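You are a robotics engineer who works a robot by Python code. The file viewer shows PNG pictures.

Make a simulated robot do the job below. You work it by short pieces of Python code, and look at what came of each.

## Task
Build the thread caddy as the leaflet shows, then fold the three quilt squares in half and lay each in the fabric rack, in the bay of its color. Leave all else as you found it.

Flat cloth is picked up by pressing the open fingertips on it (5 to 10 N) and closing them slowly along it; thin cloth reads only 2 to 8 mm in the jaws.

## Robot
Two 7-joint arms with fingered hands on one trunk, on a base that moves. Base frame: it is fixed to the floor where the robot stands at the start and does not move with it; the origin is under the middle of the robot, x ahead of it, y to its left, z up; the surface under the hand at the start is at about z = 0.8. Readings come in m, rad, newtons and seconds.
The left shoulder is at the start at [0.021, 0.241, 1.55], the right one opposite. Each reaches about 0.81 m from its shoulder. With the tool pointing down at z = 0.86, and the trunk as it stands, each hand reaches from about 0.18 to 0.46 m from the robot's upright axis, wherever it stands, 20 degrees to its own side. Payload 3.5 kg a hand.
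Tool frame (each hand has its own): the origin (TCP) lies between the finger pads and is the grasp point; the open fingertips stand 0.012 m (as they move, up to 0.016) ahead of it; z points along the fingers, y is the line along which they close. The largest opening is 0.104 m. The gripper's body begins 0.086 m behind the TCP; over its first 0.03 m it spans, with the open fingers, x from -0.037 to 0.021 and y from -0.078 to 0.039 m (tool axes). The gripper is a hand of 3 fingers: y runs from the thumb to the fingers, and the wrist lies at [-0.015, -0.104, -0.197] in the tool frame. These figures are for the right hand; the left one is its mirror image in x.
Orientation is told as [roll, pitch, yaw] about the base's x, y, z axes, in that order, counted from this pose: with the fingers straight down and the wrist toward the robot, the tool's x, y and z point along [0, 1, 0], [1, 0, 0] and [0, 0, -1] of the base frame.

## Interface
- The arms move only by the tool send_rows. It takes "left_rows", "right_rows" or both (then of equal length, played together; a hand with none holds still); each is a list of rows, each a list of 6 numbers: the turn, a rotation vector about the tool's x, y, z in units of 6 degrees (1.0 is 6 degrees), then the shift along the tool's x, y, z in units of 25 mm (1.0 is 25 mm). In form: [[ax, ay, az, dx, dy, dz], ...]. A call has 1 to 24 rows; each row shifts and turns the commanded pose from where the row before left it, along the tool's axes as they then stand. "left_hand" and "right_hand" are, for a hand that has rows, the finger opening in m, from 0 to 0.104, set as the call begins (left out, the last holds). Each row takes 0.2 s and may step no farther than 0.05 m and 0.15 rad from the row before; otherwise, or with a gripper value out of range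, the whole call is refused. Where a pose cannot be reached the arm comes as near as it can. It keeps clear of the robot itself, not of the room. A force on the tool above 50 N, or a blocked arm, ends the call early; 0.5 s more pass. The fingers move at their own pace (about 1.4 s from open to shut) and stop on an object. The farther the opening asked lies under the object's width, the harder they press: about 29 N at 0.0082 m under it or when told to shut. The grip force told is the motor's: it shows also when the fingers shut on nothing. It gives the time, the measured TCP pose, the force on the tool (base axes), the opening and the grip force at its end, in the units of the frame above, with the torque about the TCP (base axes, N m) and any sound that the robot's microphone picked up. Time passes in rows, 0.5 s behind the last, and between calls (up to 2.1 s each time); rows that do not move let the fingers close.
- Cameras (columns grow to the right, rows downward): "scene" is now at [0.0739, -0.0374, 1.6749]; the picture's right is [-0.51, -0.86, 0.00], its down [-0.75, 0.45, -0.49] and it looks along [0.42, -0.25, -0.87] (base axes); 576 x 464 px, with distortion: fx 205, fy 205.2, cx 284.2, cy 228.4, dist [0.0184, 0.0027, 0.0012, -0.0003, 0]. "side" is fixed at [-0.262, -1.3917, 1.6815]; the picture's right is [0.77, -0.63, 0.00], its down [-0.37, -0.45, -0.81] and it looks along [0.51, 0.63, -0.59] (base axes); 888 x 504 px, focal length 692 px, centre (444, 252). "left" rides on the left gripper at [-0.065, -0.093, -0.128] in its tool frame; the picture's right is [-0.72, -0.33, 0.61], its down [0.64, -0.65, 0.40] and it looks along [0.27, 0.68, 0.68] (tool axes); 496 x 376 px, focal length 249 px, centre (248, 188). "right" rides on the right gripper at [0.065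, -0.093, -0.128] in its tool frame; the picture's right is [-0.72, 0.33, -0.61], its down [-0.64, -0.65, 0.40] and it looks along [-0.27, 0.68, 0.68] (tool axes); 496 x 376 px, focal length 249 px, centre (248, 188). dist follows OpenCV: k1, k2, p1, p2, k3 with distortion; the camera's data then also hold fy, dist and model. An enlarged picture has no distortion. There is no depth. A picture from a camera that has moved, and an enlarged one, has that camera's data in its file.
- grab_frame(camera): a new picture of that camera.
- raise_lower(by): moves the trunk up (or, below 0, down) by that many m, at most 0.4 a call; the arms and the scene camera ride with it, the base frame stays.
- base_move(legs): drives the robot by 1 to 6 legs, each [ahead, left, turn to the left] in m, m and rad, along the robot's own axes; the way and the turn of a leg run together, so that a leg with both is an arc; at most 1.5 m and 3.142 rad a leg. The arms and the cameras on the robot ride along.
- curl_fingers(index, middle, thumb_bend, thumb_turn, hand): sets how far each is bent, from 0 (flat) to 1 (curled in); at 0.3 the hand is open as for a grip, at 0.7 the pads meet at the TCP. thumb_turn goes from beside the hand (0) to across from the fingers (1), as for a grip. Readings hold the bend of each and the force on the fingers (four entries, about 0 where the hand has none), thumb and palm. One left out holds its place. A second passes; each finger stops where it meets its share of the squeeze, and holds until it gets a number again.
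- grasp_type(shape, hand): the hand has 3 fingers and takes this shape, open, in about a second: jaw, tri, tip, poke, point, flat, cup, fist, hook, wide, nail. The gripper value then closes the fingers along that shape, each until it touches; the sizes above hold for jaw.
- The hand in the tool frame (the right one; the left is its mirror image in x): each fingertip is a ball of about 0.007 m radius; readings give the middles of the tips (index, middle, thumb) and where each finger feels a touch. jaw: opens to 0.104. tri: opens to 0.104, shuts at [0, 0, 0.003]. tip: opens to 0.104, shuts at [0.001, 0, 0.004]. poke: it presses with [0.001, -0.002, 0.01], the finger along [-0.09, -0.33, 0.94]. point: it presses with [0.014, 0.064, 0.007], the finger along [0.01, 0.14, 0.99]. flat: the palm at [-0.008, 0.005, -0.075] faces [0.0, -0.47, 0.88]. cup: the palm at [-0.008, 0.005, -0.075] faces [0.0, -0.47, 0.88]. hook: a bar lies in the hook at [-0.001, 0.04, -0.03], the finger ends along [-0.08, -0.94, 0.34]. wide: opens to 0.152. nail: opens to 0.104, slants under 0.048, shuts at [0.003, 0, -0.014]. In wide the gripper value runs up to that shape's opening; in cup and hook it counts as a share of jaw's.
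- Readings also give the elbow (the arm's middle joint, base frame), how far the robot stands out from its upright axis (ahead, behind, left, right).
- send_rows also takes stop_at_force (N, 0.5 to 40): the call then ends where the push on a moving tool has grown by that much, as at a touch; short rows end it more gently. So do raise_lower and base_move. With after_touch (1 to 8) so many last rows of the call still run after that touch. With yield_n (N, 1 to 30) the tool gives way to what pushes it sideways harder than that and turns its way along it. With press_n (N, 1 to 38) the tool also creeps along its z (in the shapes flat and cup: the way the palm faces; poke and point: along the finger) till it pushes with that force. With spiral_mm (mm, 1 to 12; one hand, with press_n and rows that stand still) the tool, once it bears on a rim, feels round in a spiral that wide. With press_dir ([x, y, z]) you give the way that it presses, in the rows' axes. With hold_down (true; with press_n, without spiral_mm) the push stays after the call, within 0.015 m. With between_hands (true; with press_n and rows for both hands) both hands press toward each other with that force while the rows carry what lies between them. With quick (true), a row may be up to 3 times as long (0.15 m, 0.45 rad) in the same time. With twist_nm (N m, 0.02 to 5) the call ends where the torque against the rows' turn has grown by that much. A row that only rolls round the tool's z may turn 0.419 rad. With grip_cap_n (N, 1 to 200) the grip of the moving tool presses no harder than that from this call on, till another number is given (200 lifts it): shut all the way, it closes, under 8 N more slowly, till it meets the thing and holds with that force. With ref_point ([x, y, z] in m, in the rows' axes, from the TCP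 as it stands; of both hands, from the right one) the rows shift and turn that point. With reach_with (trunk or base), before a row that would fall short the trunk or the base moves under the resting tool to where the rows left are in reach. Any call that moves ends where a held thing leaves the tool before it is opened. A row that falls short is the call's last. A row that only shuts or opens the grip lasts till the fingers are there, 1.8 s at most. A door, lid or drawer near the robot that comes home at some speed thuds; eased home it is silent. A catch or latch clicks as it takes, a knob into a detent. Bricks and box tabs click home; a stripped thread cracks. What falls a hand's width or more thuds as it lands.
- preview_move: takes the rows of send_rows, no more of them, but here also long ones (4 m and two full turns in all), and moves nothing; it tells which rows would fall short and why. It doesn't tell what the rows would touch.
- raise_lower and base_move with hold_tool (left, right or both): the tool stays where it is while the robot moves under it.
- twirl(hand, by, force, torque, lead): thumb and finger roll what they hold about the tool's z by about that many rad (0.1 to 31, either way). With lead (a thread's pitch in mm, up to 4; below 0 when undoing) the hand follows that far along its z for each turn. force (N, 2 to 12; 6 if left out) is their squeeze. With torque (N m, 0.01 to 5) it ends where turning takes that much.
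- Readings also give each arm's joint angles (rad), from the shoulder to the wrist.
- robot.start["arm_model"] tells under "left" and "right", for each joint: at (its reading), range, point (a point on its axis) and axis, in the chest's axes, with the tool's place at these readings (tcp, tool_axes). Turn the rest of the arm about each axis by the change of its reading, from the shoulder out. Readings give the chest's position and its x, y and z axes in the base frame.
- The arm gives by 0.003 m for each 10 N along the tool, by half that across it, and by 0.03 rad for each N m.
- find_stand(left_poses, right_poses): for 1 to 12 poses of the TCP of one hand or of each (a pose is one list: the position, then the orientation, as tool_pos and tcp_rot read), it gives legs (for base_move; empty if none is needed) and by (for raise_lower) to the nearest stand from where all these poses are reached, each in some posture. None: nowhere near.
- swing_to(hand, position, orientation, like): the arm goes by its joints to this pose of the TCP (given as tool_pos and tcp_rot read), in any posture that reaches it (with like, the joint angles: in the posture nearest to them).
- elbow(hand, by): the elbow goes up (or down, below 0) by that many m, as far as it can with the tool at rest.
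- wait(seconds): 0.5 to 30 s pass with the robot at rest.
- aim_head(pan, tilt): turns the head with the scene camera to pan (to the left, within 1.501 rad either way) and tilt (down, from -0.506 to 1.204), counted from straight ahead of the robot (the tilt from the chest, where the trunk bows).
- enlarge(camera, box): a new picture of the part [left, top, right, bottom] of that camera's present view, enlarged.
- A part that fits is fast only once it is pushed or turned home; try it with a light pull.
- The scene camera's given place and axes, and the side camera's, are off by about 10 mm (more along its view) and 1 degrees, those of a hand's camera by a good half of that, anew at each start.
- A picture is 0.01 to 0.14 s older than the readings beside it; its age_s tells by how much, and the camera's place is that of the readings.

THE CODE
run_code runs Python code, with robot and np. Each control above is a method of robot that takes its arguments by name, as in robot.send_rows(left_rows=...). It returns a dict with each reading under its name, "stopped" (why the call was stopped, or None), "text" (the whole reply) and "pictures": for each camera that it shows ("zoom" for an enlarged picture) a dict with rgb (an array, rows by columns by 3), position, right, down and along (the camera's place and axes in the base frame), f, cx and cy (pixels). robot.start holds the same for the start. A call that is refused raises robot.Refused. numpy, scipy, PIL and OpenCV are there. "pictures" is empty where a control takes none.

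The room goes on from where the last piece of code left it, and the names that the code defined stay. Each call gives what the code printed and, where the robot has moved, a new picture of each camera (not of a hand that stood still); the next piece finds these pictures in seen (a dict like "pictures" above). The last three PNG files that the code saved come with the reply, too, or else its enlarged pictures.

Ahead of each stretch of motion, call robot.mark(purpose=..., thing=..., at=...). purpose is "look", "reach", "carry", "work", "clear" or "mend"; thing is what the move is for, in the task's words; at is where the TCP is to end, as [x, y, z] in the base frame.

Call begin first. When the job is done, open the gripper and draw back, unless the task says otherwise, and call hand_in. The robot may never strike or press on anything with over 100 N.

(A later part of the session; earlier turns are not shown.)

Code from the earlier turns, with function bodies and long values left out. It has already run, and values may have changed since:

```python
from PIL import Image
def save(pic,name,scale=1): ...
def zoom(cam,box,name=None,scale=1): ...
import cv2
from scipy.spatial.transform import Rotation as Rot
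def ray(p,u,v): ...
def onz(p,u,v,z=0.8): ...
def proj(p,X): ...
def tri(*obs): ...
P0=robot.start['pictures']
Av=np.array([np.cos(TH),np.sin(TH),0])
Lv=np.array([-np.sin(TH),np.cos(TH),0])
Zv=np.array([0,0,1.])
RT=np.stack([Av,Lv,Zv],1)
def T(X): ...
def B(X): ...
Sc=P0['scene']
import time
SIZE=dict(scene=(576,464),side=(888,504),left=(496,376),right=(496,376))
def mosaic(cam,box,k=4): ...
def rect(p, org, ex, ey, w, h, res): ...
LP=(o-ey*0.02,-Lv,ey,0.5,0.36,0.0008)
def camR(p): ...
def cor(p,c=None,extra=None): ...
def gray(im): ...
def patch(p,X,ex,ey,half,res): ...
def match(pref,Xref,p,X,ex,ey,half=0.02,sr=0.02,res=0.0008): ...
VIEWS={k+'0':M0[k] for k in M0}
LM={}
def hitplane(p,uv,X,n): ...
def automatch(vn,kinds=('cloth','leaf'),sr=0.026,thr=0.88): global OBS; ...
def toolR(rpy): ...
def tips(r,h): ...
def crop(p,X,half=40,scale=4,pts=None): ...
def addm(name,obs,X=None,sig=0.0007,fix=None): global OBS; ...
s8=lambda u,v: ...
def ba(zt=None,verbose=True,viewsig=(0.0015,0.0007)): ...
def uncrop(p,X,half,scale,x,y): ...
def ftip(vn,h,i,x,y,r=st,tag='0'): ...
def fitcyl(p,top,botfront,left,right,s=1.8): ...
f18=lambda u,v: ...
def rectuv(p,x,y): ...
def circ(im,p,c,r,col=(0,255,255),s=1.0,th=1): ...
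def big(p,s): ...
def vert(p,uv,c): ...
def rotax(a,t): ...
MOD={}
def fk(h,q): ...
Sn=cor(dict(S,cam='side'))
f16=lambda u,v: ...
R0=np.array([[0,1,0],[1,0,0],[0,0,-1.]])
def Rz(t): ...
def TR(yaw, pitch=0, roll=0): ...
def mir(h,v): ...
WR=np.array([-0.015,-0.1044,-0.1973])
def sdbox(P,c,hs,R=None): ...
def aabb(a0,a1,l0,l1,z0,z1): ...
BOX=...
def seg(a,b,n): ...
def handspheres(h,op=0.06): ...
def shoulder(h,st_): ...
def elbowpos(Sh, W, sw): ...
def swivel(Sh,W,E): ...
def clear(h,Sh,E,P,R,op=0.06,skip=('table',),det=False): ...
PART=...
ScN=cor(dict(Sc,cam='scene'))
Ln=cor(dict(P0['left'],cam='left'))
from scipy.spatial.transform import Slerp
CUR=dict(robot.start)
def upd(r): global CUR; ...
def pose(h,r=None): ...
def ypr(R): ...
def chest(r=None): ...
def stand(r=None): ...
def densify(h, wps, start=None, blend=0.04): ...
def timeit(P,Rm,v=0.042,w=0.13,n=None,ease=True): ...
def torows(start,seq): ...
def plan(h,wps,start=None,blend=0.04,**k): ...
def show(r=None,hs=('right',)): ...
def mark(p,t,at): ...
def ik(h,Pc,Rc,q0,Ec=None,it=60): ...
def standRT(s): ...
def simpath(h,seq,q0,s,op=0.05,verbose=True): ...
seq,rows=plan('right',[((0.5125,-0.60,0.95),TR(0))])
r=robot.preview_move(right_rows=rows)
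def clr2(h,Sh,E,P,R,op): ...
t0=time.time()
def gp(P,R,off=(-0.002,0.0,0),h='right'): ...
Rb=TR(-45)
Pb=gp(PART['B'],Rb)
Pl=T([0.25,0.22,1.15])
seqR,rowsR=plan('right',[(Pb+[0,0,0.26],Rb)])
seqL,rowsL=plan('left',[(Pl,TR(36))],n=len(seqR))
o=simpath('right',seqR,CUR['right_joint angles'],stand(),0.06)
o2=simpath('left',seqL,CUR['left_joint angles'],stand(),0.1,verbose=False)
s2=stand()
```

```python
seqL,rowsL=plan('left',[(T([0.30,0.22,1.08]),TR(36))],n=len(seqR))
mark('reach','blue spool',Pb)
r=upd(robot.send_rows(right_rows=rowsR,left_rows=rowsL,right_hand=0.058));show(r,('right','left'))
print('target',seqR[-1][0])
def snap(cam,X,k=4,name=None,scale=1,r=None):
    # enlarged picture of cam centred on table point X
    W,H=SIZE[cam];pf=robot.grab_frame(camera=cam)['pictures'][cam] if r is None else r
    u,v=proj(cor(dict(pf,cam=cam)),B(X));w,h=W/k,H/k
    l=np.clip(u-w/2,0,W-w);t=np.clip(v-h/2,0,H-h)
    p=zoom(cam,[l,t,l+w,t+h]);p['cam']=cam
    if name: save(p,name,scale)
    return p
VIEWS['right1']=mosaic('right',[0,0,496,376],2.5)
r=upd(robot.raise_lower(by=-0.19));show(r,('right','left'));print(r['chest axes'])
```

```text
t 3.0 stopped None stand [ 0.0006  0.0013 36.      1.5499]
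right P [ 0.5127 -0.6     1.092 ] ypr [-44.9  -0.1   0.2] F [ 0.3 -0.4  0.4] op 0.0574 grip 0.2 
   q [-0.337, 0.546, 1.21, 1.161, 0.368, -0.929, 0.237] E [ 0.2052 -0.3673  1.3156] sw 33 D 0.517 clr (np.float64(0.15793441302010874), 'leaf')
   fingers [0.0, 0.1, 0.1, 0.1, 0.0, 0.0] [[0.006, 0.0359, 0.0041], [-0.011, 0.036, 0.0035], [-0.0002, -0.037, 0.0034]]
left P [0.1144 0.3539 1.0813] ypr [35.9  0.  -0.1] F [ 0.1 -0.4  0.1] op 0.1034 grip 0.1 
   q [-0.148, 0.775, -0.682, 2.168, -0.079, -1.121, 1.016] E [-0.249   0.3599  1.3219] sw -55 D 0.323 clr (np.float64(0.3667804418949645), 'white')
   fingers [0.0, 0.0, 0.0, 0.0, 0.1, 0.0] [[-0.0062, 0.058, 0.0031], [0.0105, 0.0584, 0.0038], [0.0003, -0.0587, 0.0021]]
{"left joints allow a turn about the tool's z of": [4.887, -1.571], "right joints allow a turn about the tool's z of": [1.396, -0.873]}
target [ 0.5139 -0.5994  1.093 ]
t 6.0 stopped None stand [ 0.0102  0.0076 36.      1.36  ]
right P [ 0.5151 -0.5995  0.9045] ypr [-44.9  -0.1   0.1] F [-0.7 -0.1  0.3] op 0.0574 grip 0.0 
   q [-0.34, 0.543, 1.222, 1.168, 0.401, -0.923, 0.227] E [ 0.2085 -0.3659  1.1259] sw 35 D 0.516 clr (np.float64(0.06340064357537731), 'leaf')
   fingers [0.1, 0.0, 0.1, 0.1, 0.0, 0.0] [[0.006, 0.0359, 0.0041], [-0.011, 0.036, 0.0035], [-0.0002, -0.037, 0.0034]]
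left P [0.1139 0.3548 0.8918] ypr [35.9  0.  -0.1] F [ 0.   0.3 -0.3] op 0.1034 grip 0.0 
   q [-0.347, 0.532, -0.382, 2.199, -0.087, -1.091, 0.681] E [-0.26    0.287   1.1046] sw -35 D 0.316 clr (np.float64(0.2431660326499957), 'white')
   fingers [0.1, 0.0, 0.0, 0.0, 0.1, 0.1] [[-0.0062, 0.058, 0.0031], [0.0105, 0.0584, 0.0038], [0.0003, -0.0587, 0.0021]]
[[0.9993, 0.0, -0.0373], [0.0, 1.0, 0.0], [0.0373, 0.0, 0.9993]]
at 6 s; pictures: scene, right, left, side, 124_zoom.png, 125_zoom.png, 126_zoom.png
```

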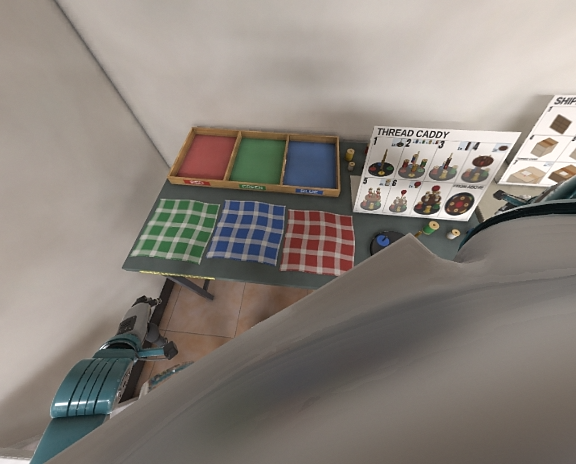

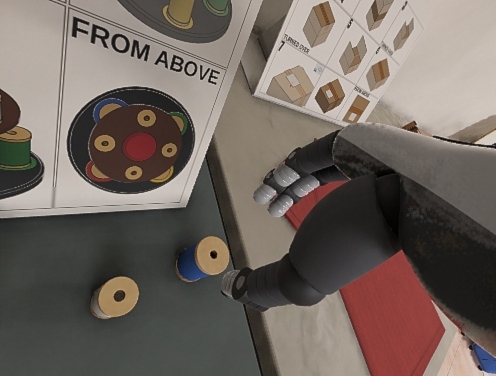

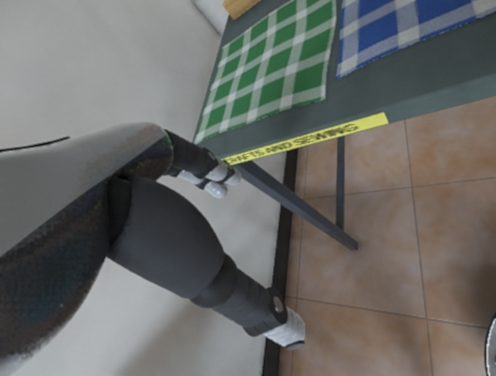

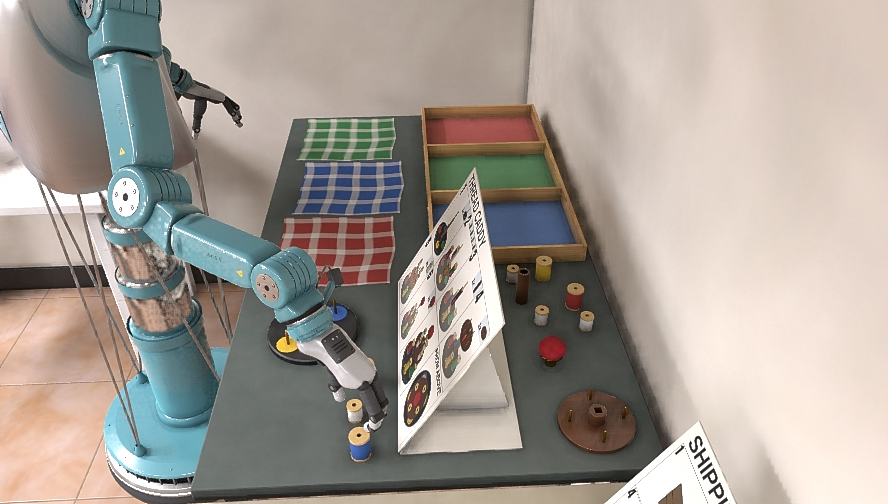

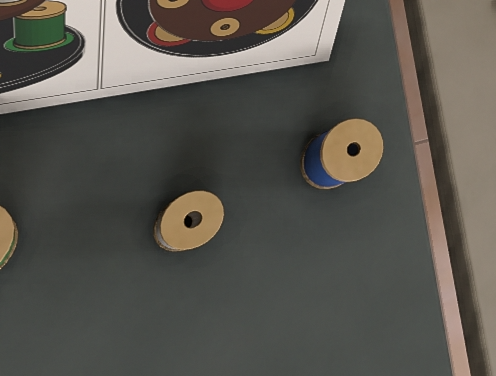

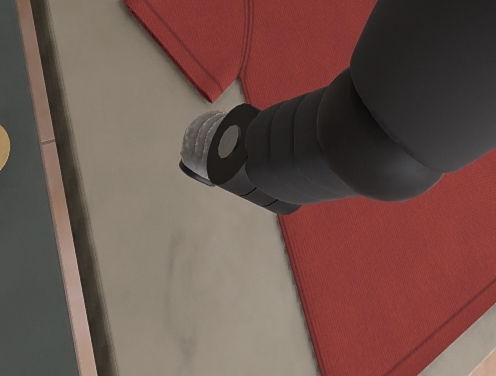

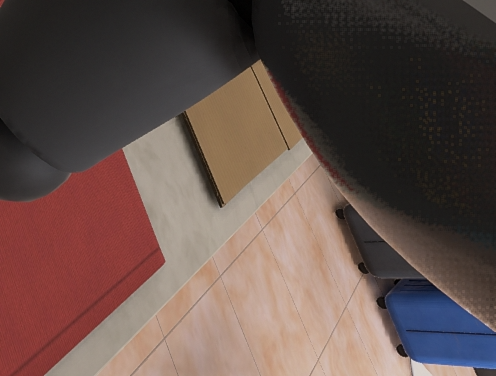

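```python
VIEWS['right2']=mosaic('right',[0,0,300,376],2.5)
VIEWS['scene1']=mosaic('scene',[120,110,530,290],4)
# refine the leaflet plane and add landmarks on its lower right panel
Xl=np.array([LM[k]['X'] for k in LM if LM[k]['kind']=='leaf']);cl_=Xl.mean(0);nl=np.linalg.svd(Xl-cl_)[2][-1]
eyL=np.cross(nl,-Lv);eyL*=np.sign(eyL@LP[2]);eyL/=np.linalg.norm(eyL);print(T(cl_),T(nl),T(eyL))
oL=cl_+Lv*(-0.18-T(cl_)[1]);oL=oL+eyL*(1.075-oL[2])/eyL[2]
sc1=cor(VIEWS['scene1']);im=rect(cor(VIEWS['right1']),oL,-Lv,eyL,0.45,0.33,0.0008)[0]
mask=np.zeros(im.shape[:2],np.uint8);mask[200:385,270:515]=1
fs=cv2.goodFeaturesToTrack(cv2.GaussianBlur(im[...,1],(0,0),2),16,0.03,30,mask=mask,blockSize=15)[:,0]
for i,(x,y) in enumerate(fs):
    X=oL-Lv*x*0.0008+eyL*y*0.0008;LM['q%d'%i]=dict(X=X,ex=-Lv,ey=eyL,ref='right1',uv=proj(cor(VIEWS['right1']),X),kind='leaf')
for v in VIEWS: print(v,automatch(v,sr=0.012))
def darkblob(p,X,rad=0.007,res=0.0002):
    # centre of the dark hole near X (horizontal plane), as pixel
    n=int(rad/res);im=patch(p,X,Av,Lv,n*res,res).astype(float)[...,0]
    lo,hi=np.percentile(im,5),np.percentile(im,75);m=(im<(lo+hi)/2+0.15*(hi-lo)).astype(np.uint8)
    nl_,lab,stt,cen=cv2.connectedComponentsWithStats(m)
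    if nl_<2: return None
    j=1+np.argmax(stt[1:,4]);return proj(p,X+Av*(cen[j][0]-n)*res+Lv*(cen[j][1]-n)*res),2*np.sqrt(stt[j,4]/np.pi)*res
for nm,z,vs in(('B',0.8452,('side0','right1','right2','scene0')),('wf',0.8325,('side0','right0','right1','right2','scene1')),('G',0.8452,('side0','scene1','right1'))):
    X=B((*PART[nm][:2],z));o={}
    for v in vs:
        uv,d=darkblob(cor(VIEWS[v]),X);print(nm,v,round(d,4),T(onz(cor(VIEWS[v]),*uv,z)))
        if 0.0055<d<0.0085:o[v]=uv
    addm(nm,o,X=X,sig=0.0004)
ba()
```

```text
[ 0.6596 -0.3619  0.9624] [-0.8664 -0.0002  0.4994] [-0.4994 -0.     -0.8664]
side0 118
scene0 0
right0 52
left0 41
right1 8
right2 11
scene1 124
B side0 0.0072 [ 0.5127 -0.6006  0.8452]
B right1 0.0072 [ 0.5123 -0.6014  0.8452]
B right2 0.0072 [ 0.5132 -0.6023  0.8452]
B scene0 0.0073 [ 0.5128 -0.6009  0.8452]
wf side0 0.0073 [ 0.5008 -0.529   0.8325]
wf right0 0.0073 [ 0.5011 -0.5293  0.8325]
wf right1 0.0073 [ 0.5003 -0.5293  0.8325]
wf right2 0.0074 [ 0.5011 -0.5301  0.8325]
wf scene1 0.0074 [ 0.5007 -0.5288  0.8325]
G side0 0.0072 [ 0.5156 -0.4523  0.8452]
G scene1 0.0073 [ 0.5156 -0.4523  0.8452]
Traceback (most recent call last):
  File "code19", line 24, in <module>
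    uv,d=darkblob(cor(VIEWS[v]),X);print(nm,v,round(d,4),T(onz(cor(VIEWS[v]),*uv,z)))
    ^^^^
TypeError: cannot unpack non-iterable NoneType object
at 6 s; pictures: 140_zoom.png, 141_zoom.png, 142_zoom.png
```

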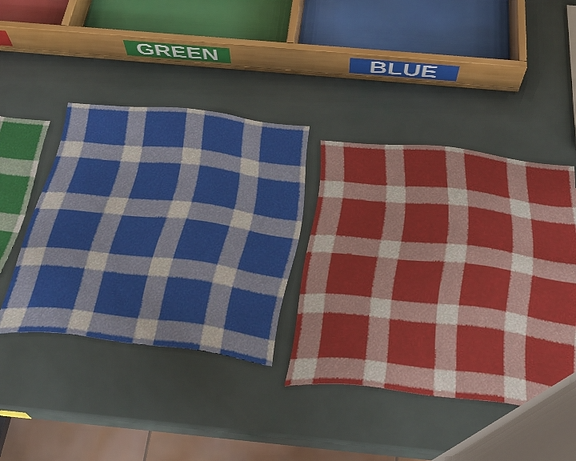

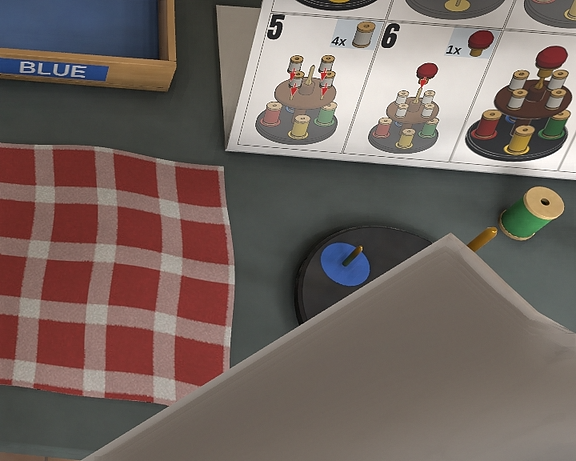

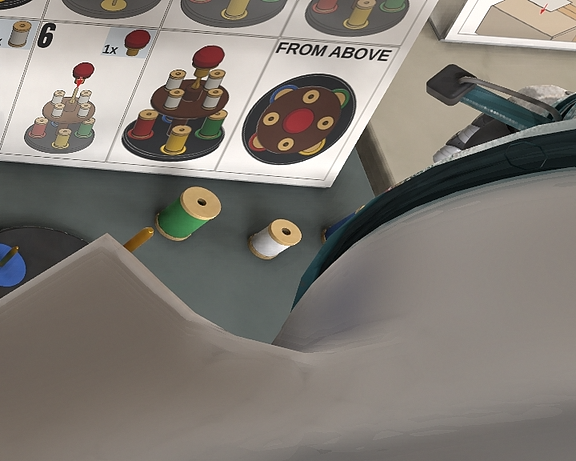

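```python
addm('G',o,X=X,sig=0.0004)
ba()
zs=snap('side',pose('right')[0],6);p=cor(zs);tp=tips(CUR,'right')
pr=cor(VIEWS['right2']);pr=cor(snap('right',pose('right')[0],2.5))
Image.fromarray(np.hstack([crop(p,B(pose('right')[0]),170,3,[(t,0.007) for t in tp]),crop(pr,B(pose('right')[0]),170,3,[(t,0.007) for t in tp])])).save('a.png')
```

```text
scene [-0.0041 -0.0108 -0.0103 -0.0061 -0.0023  0.0106] sd [0.0021 0.0019 0.0017 0.0018 0.0016 0.0013]
side [-0.0053 -0.0043 -0.0006 -0.0003  0.0006 -0.0055] sd [0.0007 0.0015 0.0014 0.0019 0.0011 0.0024]
left [-0.0091  0.001   0.0044  0.002   0.0002  0.0024] sd [0.0026 0.0023 0.0021 0.0011 0.0011 0.0013]
right [ 0.0008  0.0031 -0.0045 -0.0062  0.001  -0.0044] sd [0.002  0.002  0.0016 0.0008 0.0008 0.0007]
side0 131 med mm 0.12249490291046426 [-0. -0. -0. -0.  0. -0.]
scene0 113 med mm 0.11699661469872923 [-0.0001  0.0001 -0.0002 -0.0002  0.      0.0002]
right0 61 med mm 0.12013127852844538 [-0.0005 -0.0001  0.0002  0.0002 -0.     -0.0003]
left0 43 med mm 0.15649108758862046 [-0.0005  0.0001  0.0002  0.0001  0.      0.    ]
right1 22 med mm 0.09398494636139623 [ 0.0007  0.0002 -0.0005 -0.0005 -0.      0.0004]
right2 13 med mm 0.07203259785319968 [-0.0002  0.0001  0.0001  0.0001  0.0001 -0.0001]
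scene1 126 med mm 0.09190016919817626 [ 0.0001 -0.0002  0.      0.0002 -0.     -0.0002]
zc 0.8026824639886034 0.0010549641161890309
post [ 0.4132 -0.323   0.9603] [0.0009 0.0009 0.0014]
pegR [ 0.3735 -0.2841  0.8473] [0.0009 0.001  0.0017]
pegY [ 0.3738 -0.3631  0.8482] [0.0008 0.0009 0.0015]
pegG [ 0.4526 -0.363   0.848 ] [0.0009 0.0008 0.0015]
pegB [ 0.4528 -0.284   0.8471] [0.0011 0.0009 0.0016]
wf [ 0.5009 -0.5295  0.8326] [0.0007 0.0007 0.0011]
leafTL [ 0.7196 -0.1884  1.0663] [0.0014 0.001  0.001 ]
tip0right0 [ 0.4905 -0.3498  1.0255] [0.001  0.0008 0.001 ]
tip0right1 [ 0.5009 -0.3632  1.0248] [0.0007 0.0007 0.0008]
tip0left1 [0.2971 0.1654 1.0383] [0.001  0.0009 0.001 ]
tip0left0 [0.3069 0.1514 1.0394] [0.0009 0.0009 0.0008]
tip0right2 [ 0.3993 -0.4239  1.026 ] [0.0008 0.001  0.0009]
tip0left2 [0.2087 0.0882 1.0396] [0.0009 0.0011 0.0009]
B [ 0.5128 -0.6013  0.8456] [0.0008 0.0008 0.0011]
G [ 0.5157 -0.4529  0.8455] [0.0007 0.0007 0.001 ]
at 6 s; pictures: none, as the robot has not moved
```

```python
Image.fromarray(np.hstack([crop(p,B(pose('right')[0]),220,2,[(t,0.007) for t in tp]),crop(pr,B(pose('right')[0]),220,2,[(t,0.007) for t in tp])])).save('a.png')
```

```text
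at 6 s; pictures: a.png
```

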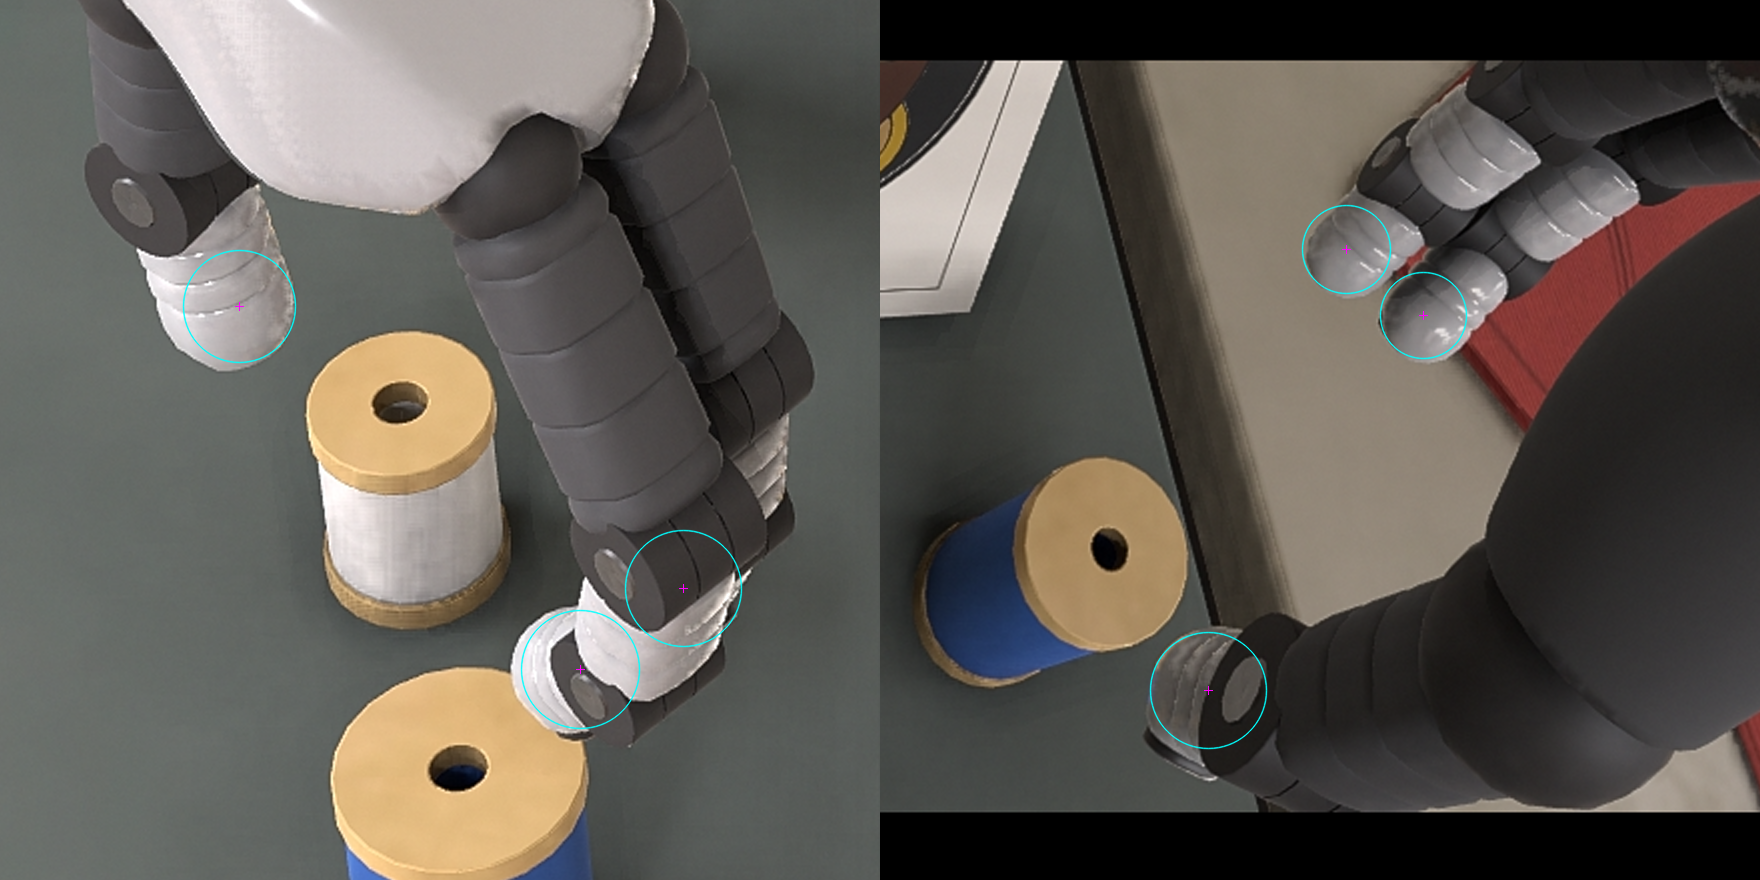

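```python
def go(h,wps,hand=None,blend=0.04,v=0.042,w=0.13,n=None,ease=True,still=0,quiet=False,start=None,**kw):
    seq,rows=plan(h,wps,start=start,blend=blend,v=v,w=w,n=n,ease=ease);rows=rows+[[0.]*6]*still
    assert len(rows)<=24,len(rows)
    a={h+'_rows':rows}
    if hand is not None:a[h+'_hand']=hand
    r=upd(robot.send_rows(**a,**kw))
    if not quiet: show(r,(h,));print('   miss mm',((pose(h)[0]-seq[-1][0])*1e3).round(1))
    return r
def grip(h,op,**kw):
    r=upd(robot.send_rows(**{h+'_rows':[[0.]*6],h+'_hand':op},**kw));show(r,(h,));return r
PART['B']=(0.5128,-0.6013,0.833);PART['G']=(0.5157,-0.4529,0.833);PART['wf']=(0.5009,-0.5295,0.822)
Pb=gp(PART['B'],Rb)
mark('reach','blue spool',Pb)
go('right',[(Pb,Rb)],v=0.025)
r=grip('right',0.0,grip_cap_n=12);print(r['text'])
def cyl(im,p,c,ax,r,h,s=1.0,col=(0,255,255)):
    # c: bottom centre (table frame), ax: axis (table frame)
    ax=np.array(ax,float);e1=np.cross(ax,[0,1,0]);e1/=np.linalg.norm(e1);e2=np.cross(ax,e1)
    for z,rr in((0,r),(h,r),(h,0.0036)):
        pts=np.array([proj(p,B(np.array(c)+ax*z+rr*(np.cos(t)*e1+np.sin(t)*e2))) for t in np.linspace(0,2*np.pi,60)])
        cv2.polylines(im,[np.round(((pts+0.5)*s-0.5)*16).astype(np.int32)],True,col,1,cv2.LINE_AA,4)
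def view2(X,draw=None,name='a.png',h='right',k=(6,3),cams=None):
    ims=[];ps=[]
    for cam,kk in zip(cams or('side',h),k):
        p=cor(snap(cam,X,kk));s=800/p['rgb'].shape[0];im=big(p,s)
        if draw: draw(im,p,s)
        if im.shape[1]>900:
            u=int(np.clip((proj(p,B(X))[0]+0.5)*s-450,0,im.shape[1]-900));im=im[:,u:u+900]
        else: u=0
        ims.append(im[:800]);ps.append((p,s,u))
    Image.fromarray(np.hstack(ims)).save(name);return ps
V=view2(PART['B'],lambda im,p,s:cyl(im,p,(*PART['B'][:2],0.8005),Zv,0.016,0.045,s))
```

```text
t 7.2 stopped None stand [ 0.0104  0.0077 36.      1.3599]
right P [ 0.5112 -0.5992  0.8304] ypr [-44.9  -0.1   0.2] F [-1.  -1.  -0.3] op 0.0574 grip 0.0 
   q [-0.237, 0.583, 1.148, 0.824, 0.422, -0.653, 0.136] E [ 0.2338 -0.358   1.1299] sw 36 D 0.554 clr (np.float64(0.030831704627659377), 'leaf')
   fingers [0.0, 0.1, 0.1, 0.0, 0.0, 0.0] [[0.006, 0.0359, 0.0041], [-0.011, 0.036, 0.0035], [-0.0002, -0.037, 0.0034]]
{"right joints allow a turn about the tool's z of": [1.047, -0.349]}
   miss mm [-3.   0.7 -2.6]
t 9.9 stopped None stand [ 0.0103  0.0077 36.      1.3599]
right P [ 0.5113 -0.5992  0.8309] ypr [-44.7   0.    0.1] F [-0.4  0.5  1. ] op 0.0 grip 11.9 
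   q [-0.239, 0.583, 1.15, 0.826, 0.421, -0.653, 0.138] E [ 0.2373 -0.3575  1.1271] sw 34 D 0.554 clr (np.float64(0.046727023366951136), 'leaf')
   fingers [0.1, 0.0, 0.1, 0.1, 0.0, 0.0] [[0.0058, 0.0027, 0.0042], [-0.011, 0.0059, 0.0031], [-0.0001, -0.0074, 0.0024]]
{'left_mean force': [0.17, 0.14, -0.05], 'right_mean force': [0.05, -0.02, -0.02], "right joints allow a turn about the tool's z of": [1.047, -0.349]}
clock: 9.9
left_tool_pos: [0.3008, 0.2199, 0.8913]
left_tcp_rot: [-0.001, 0.0, -0.001]
left_force: [-0.4, -0.2, -0.4]
left_mean force: [0.17, 0.14, -0.05]
left_moment: [-0.04, -0.05, -0.03]
left_opening: 0.1034
left_gripper_force: 0.1
left_shape: jaw
left_bend: [0.3, 0.3, 0.3, 0.97]
left_finger forces: [0.0, 0.0, 0.0, 0.0, 0.0, 0.0]
left_fingertips: [[-0.0062, 0.058, 0.0031], [0.0105, 0.0584, 0.0038], [0.0003, -0.0587, 0.0021]]
left_joint angles: [-0.347, 0.532, -0.384, 2.197, -0.089, -1.091, 0.682]
left_elbow: [-0.0417, 0.385, 1.1046]
right_tool_pos: [0.0614, -0.7853, 0.8309]
right_tcp_rot: [0.001, 0.0, -1.409]
right_force: [0.0, 0.6, 1.0]
right_mean force: [0.05, -0.02, -0.02]
right_moment: [0.02, 0.0, -0.01]
right_opening: 0.0
right_gripper_force: 11.9
right_shape: jaw
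right_bend: [0.7, 0.7, 0.7, 1.0]
right_finger forces: [0.1, 0.0, 0.1, 0.1, 0.0, 0.0]
right_fingertips: [[0.0058, 0.0027, 0.0042], [-0.011, 0.0059, 0.0031], [-0.0001, -0.0074, 0.0024]]
right_joint angles: [-0.239, 0.583, 1.15, 0.826, 0.421, -0.653, 0.138]
right_elbow: [-0.0182, -0.4287, 1.1271]
right joints allow a turn about the tool's z of: [1.047, -0.349]
trunk travel left (down, up): [-0.454, 0.3]
robot x, y, heading: [-0.0015, 0.0033, -0.003]
stands out: [0.376, 0.24, 0.455, 0.836]
chest position: [0.0129, 0.0002, 1.3599]
chest axes: [[0.9993, 0.0, -0.0374], [0.0, 1.0, 0.0], [0.0374, 0.0, 0.9993]]
head pan, tilt: [-0.539, 1.063]
at 10 s; pictures: scene, right, side, a.png
```

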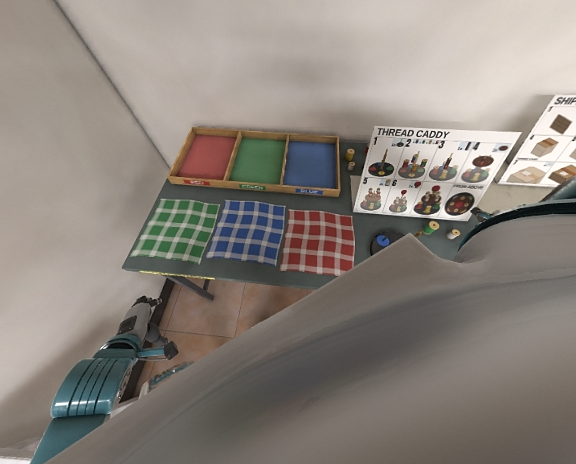

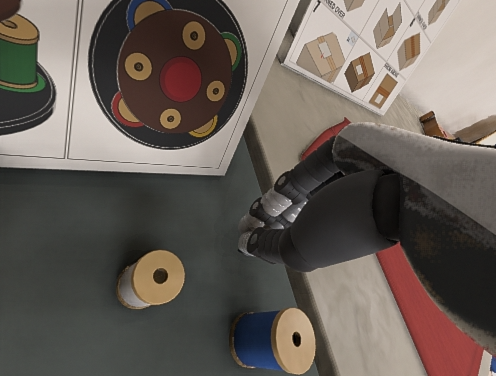

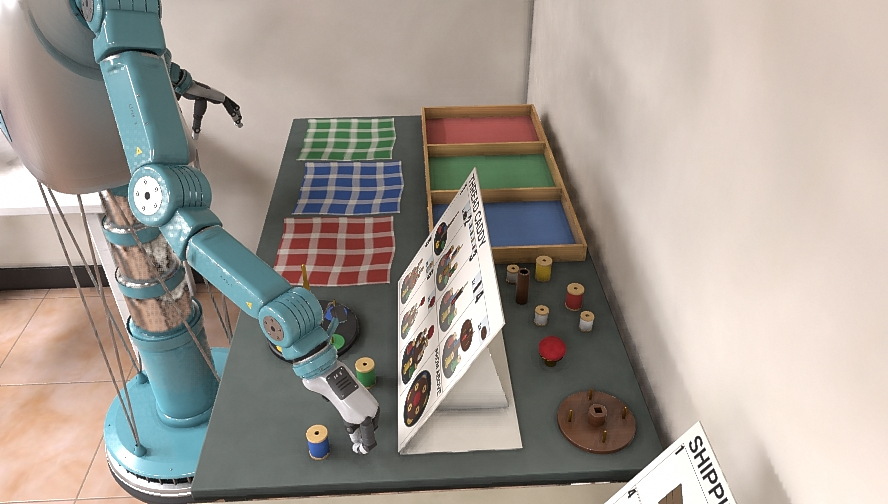

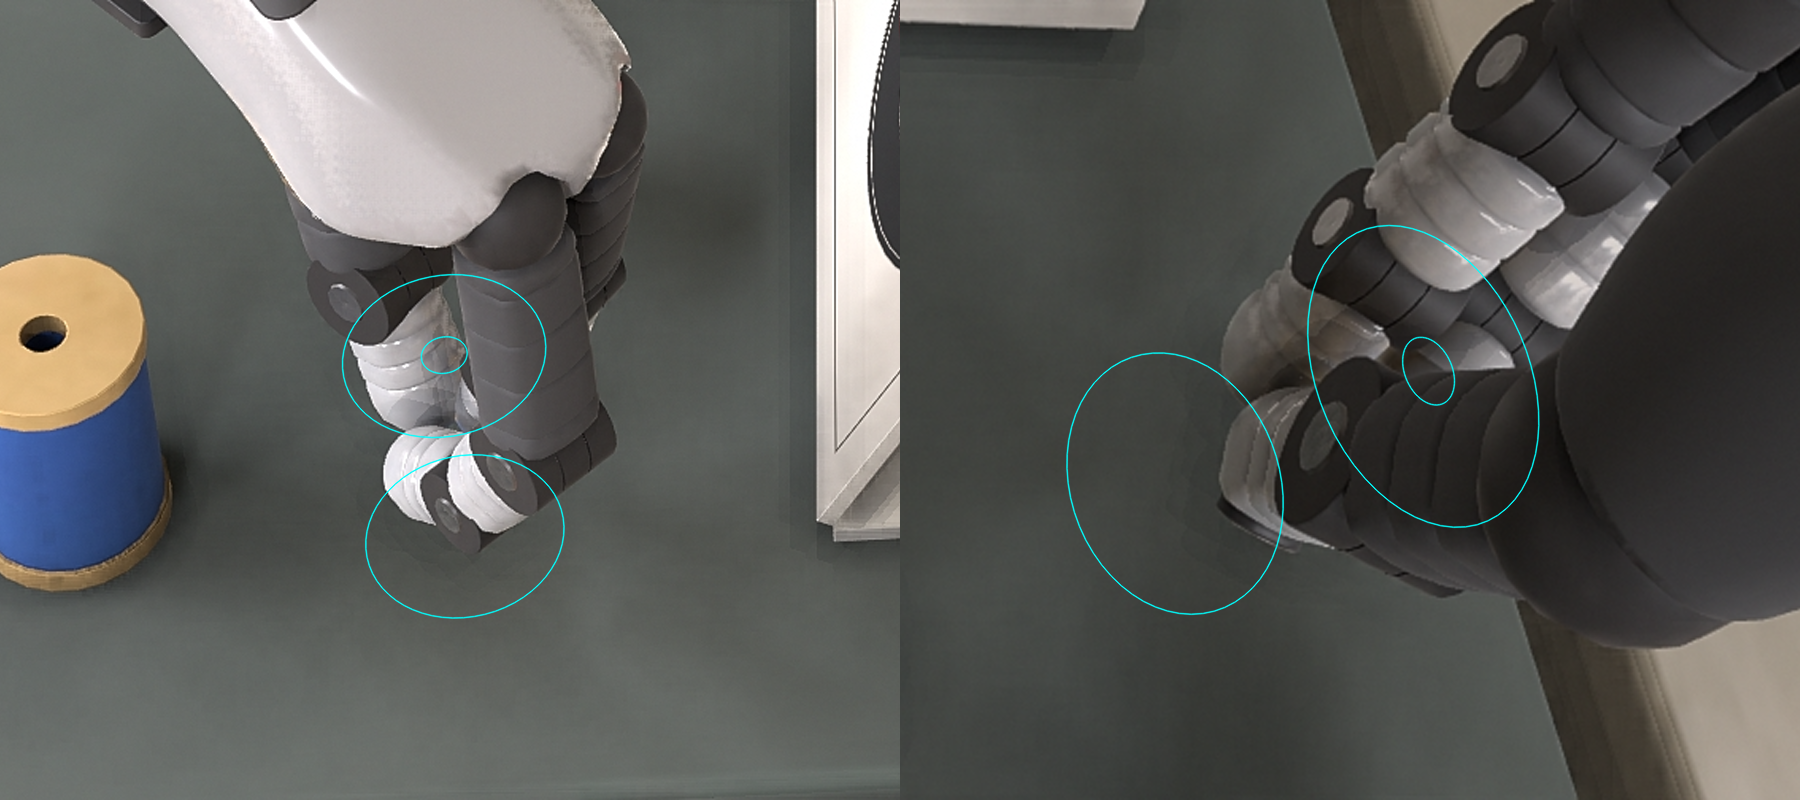

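```python
def locate(X,cams=('side','right'),k=(6,3),rad=0.009):
    obs=[];out=[]
    for cam,kk in zip(cams,k):
        p=cor(snap(cam,X,kk));b=darkblob(p,B(X),rad)
        if b is None: print(cam,'none');continue
        Y=T(onz(p,*b[0],X[2]));print(cam,Y,'dia',round(b[1],4));obs.append((p,*b[0]));out.append(Y)
    if len(obs)>1: Y,e=tri(*obs);print('tri',T(Y),np.round(e,4))
    return out
p,s,u=V[0];X=T(onz(p,(44+u+0.5)/s-0.5,333.5/s-0.5,0.8455));print(X)
o=locate(X)
Xb=np.mean(o,0)
Rb=TR(-45);Pb=gp((*Xb[:2],0.833),Rb,off=(-0.002,0,0))
P_,_=pose('right')
mark('mend','blue spool',Pb)
go('right',[(P_+[0,0,0.045],Rb),(Pb+[0,0,0.045],Rb),(Pb+[0.0,0,0.03],Rb)],hand=0.05,v=0.025,blend=0.02)
V=view2((*Xb[:2],0.85),lambda im,p,s:cyl(im,p,(*Xb[:2],0.8005),Zv,0.016,0.045,s))
```

```text
[ 0.4493 -0.5935  0.8455]
side [ 0.449  -0.5936  0.8455] dia 0.0073
right [ 0.4489 -0.5946  0.8455] dia 0.0074
tri [ 0.4491 -0.594   0.8461] [0. 0.]
t 11.7 stopped None stand [ 0.0102  0.0077 36.      1.3599]
right P [ 0.4515 -0.5932  0.8633] ypr [-45.1   0.   -0.1] F [0.4 0.  0.1] op 0.0496 grip 0.0 
   q [-0.424, 0.377, 1.246, 1.255, 0.442, -0.836, 0.19] E [ 0.1578 -0.3491  1.1108] sw 40 D 0.505 clr (np.float64(0.09955136472818057), 'leaf')
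   fingers [0.0, 0.0, 0.1, 0.1, 0.0, 0.0] [[0.0061, 0.0321, 0.0042], [-0.0112, 0.0319, 0.0041], [0.0001, -0.0329, 0.0033]]
{"right joints allow a turn about the tool's z of": [1.745, -1.047]}
   miss mm [ 1.1 -0.5  0.3]
at 12 s; pictures: scene, right, side, a.png
```

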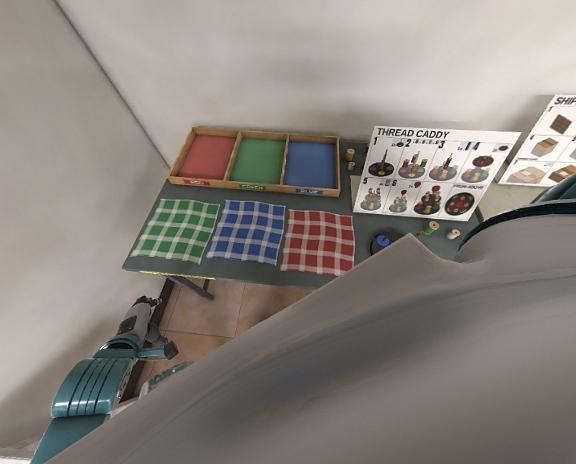

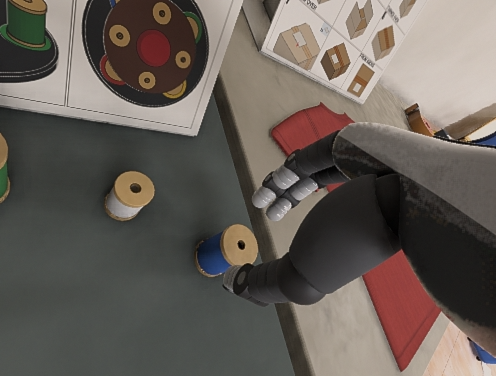

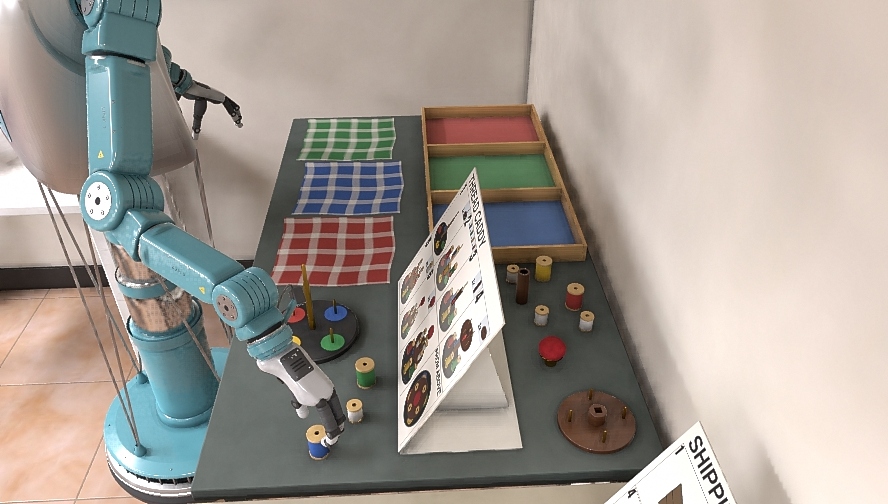

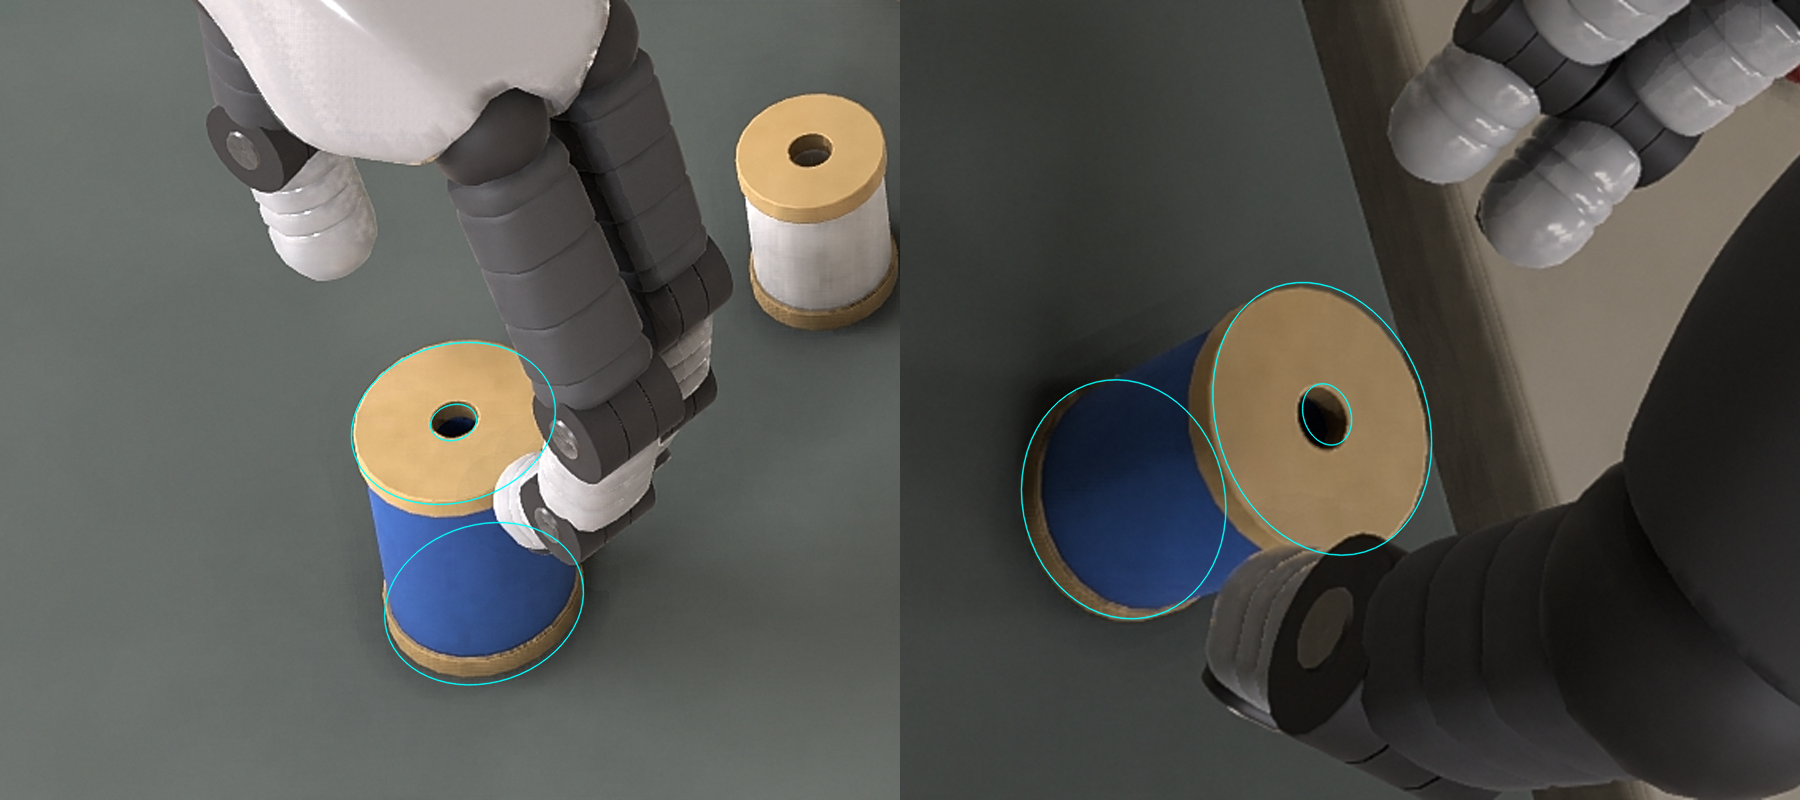

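```python
Pb=gp((*Xb[:2],0.832),Rb,off=(-0.001,0,0))
go('right',[(Pb,Rb)],v=0.015,hand=0.042)
def intool(X,h='right'): P,R=pose(h);return R.T@(np.array(X)-P)
print('spool in tool',intool((*Xb[:2],0.832)))
r=grip('right',0.028,grip_cap_n=8)
V=view2((*Xb[:2],0.83),lambda im,p,s:cyl(im,p,(*Xb[:2],0.801),Zv,0.016,0.0447,s))
```

```text
t 13.0 stopped None stand [ 0.0103  0.0077 36.      1.3599]
right P [ 0.4499 -0.5931  0.8312] ypr [-45.1   0.1   0. ] F [-1.1  0.6 -0.4] op 0.0392 grip 0.1 
   q [-0.387, 0.394, 1.218, 1.11, 0.452, -0.721, 0.148] E [ 0.169  -0.3491  1.1086] sw 40 D 0.524 clr (np.float64(0.09089078384330021), 'leaf')
   fingers [0.1, 0.0, 0.1, 0.0, 0.0, 0.1] [[0.0059, 0.0279, 0.0043], [-0.0108, 0.0282, 0.0056], [-0.0006, -0.0286, 0.0027]]
{"right joints allow a turn about the tool's z of": [1.571, -0.873]}
   miss mm [ 0.3  0.3 -0.8]
spool in tool [-0.0014 -0.     -0.0008]
t 13.9 stopped None stand [ 0.0103  0.0078 36.      1.3599]
right P [ 0.4502 -0.593   0.8316] ypr [-45.1   0.    0. ] F [ 0.1 -0.4  0.4] op 0.0295 grip 5.2 
   q [-0.387, 0.394, 1.218, 1.11, 0.452, -0.723, 0.148] E [ 0.169  -0.3491  1.1086] sw 41 D 0.524 clr (np.float64(0.09401127341984605), 'leaf')
   fingers [0.2, 0.0, 0.1, 0.0, 0.2, 0.0] [[0.0063, 0.0213, 0.0038], [-0.0108, 0.0205, 0.0045], [-0.0001, -0.0213, 0.0033]]
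{'left_mean force': [-0.18, 0.14, -0.09], 'right_mean force': [0.09, -0.1, 0.04], "right joints allow a turn about the tool's z of": [1.571, -0.873]}
at 14 s; pictures: scene, right, side, a.png
```

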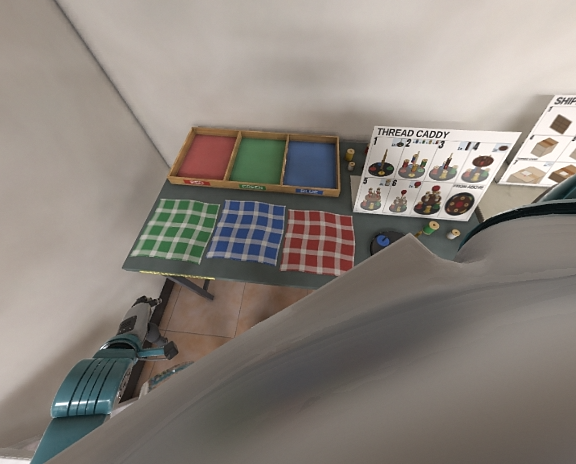

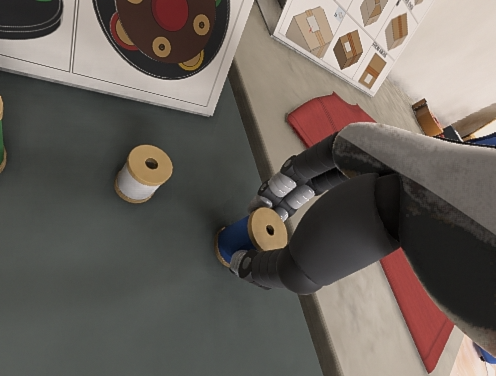

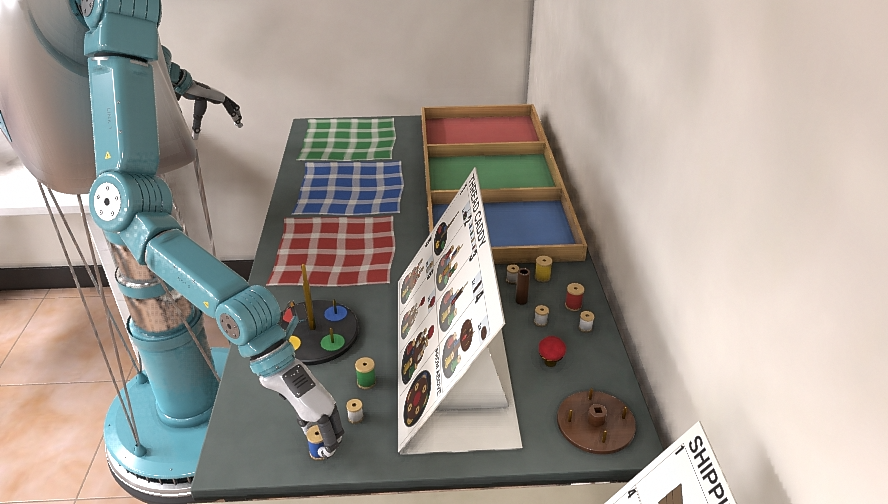

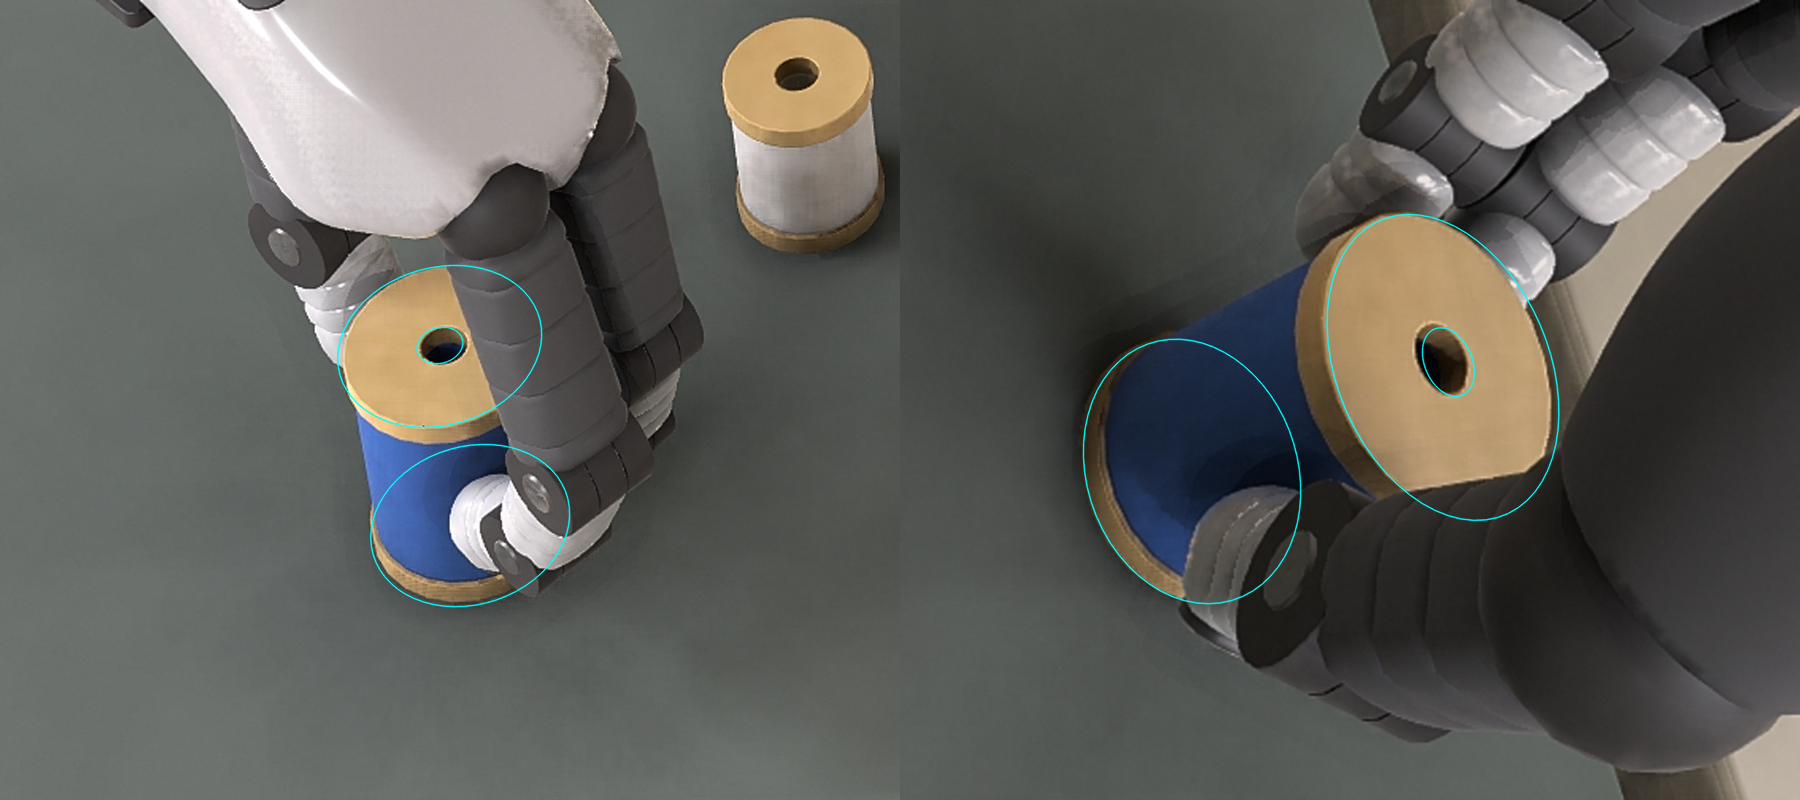

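```python
r=upd(robot.wait(seconds=0.5));show(r);print({k:v for k,v in r.items() if k.startswith('right')})
```

```text
t 14.4 stopped None stand [ 0.0103  0.0077 36.      1.3599]
right P [ 0.4502 -0.5931  0.8313] ypr [-45.1   0.1  -0.1] F [ 0.2 -0.3  0.3] op 0.0283 grip 3.8 
   q [-0.387, 0.394, 1.216, 1.11, 0.452, -0.721, 0.148] E [ 0.169  -0.3491  1.1086] sw 41 D 0.524 clr (np.float64(0.09440907805294799), 'leaf')
   fingers [3.3, 1.3, 0.0, 0.0, 4.4, 0.0] [[0.0062, 0.0205, 0.0029], [-0.0105, 0.0203, 0.0028], [0.0001, -0.0193, 0.002]]
{'left_mean force': [0.08, 0.07, 0.15], 'right_mean force': [-0.15, 0.13, 0.08], 'right_touch': [[0.0056, 0.0148, 0.0032], [-0.0068, 0.016, 0.003], [0.0003, -0.0141, 0.0025]]}
{'right_tool_pos': [0.0156, -0.7444, 0.8313], 'right_tcp_rot': [-0.002, 0.002, -1.416], 'right_force': [0.0, -0.4, 0.3], 'right_mean force': [-0.15, 0.13, 0.08], 'right_moment': [0.02, 0.04, 0.05], 'right_opening': 0.0283, 'right_gripper_force': 3.8, 'right_shape': 'jaw', 'right_bend': [0.6, 0.61, 0.59, 1.0], 'right_finger forces': [3.3, 1.3, 0.0, 0.0, 4.4, 0.0], 'right_fingertips': [[0.0062, 0.0205, 0.0029], [-0.0105, 0.0203, 0.0028], [0.0001, -0.0193, 0.002]], 'right_touch': [[0.0056, 0.0148, 0.0032], [-0.0068, 0.016, 0.003], [0.0003, -0.0141, 0.0025]], 'right_joint angles': [-0.387, 0.394, 1.216, 1.11, 0.452, -0.721, 0.148], 'right_elbow': [-0.0685, -0.3818, 1.1086]}
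at 14 s; pictures: scene, side
```

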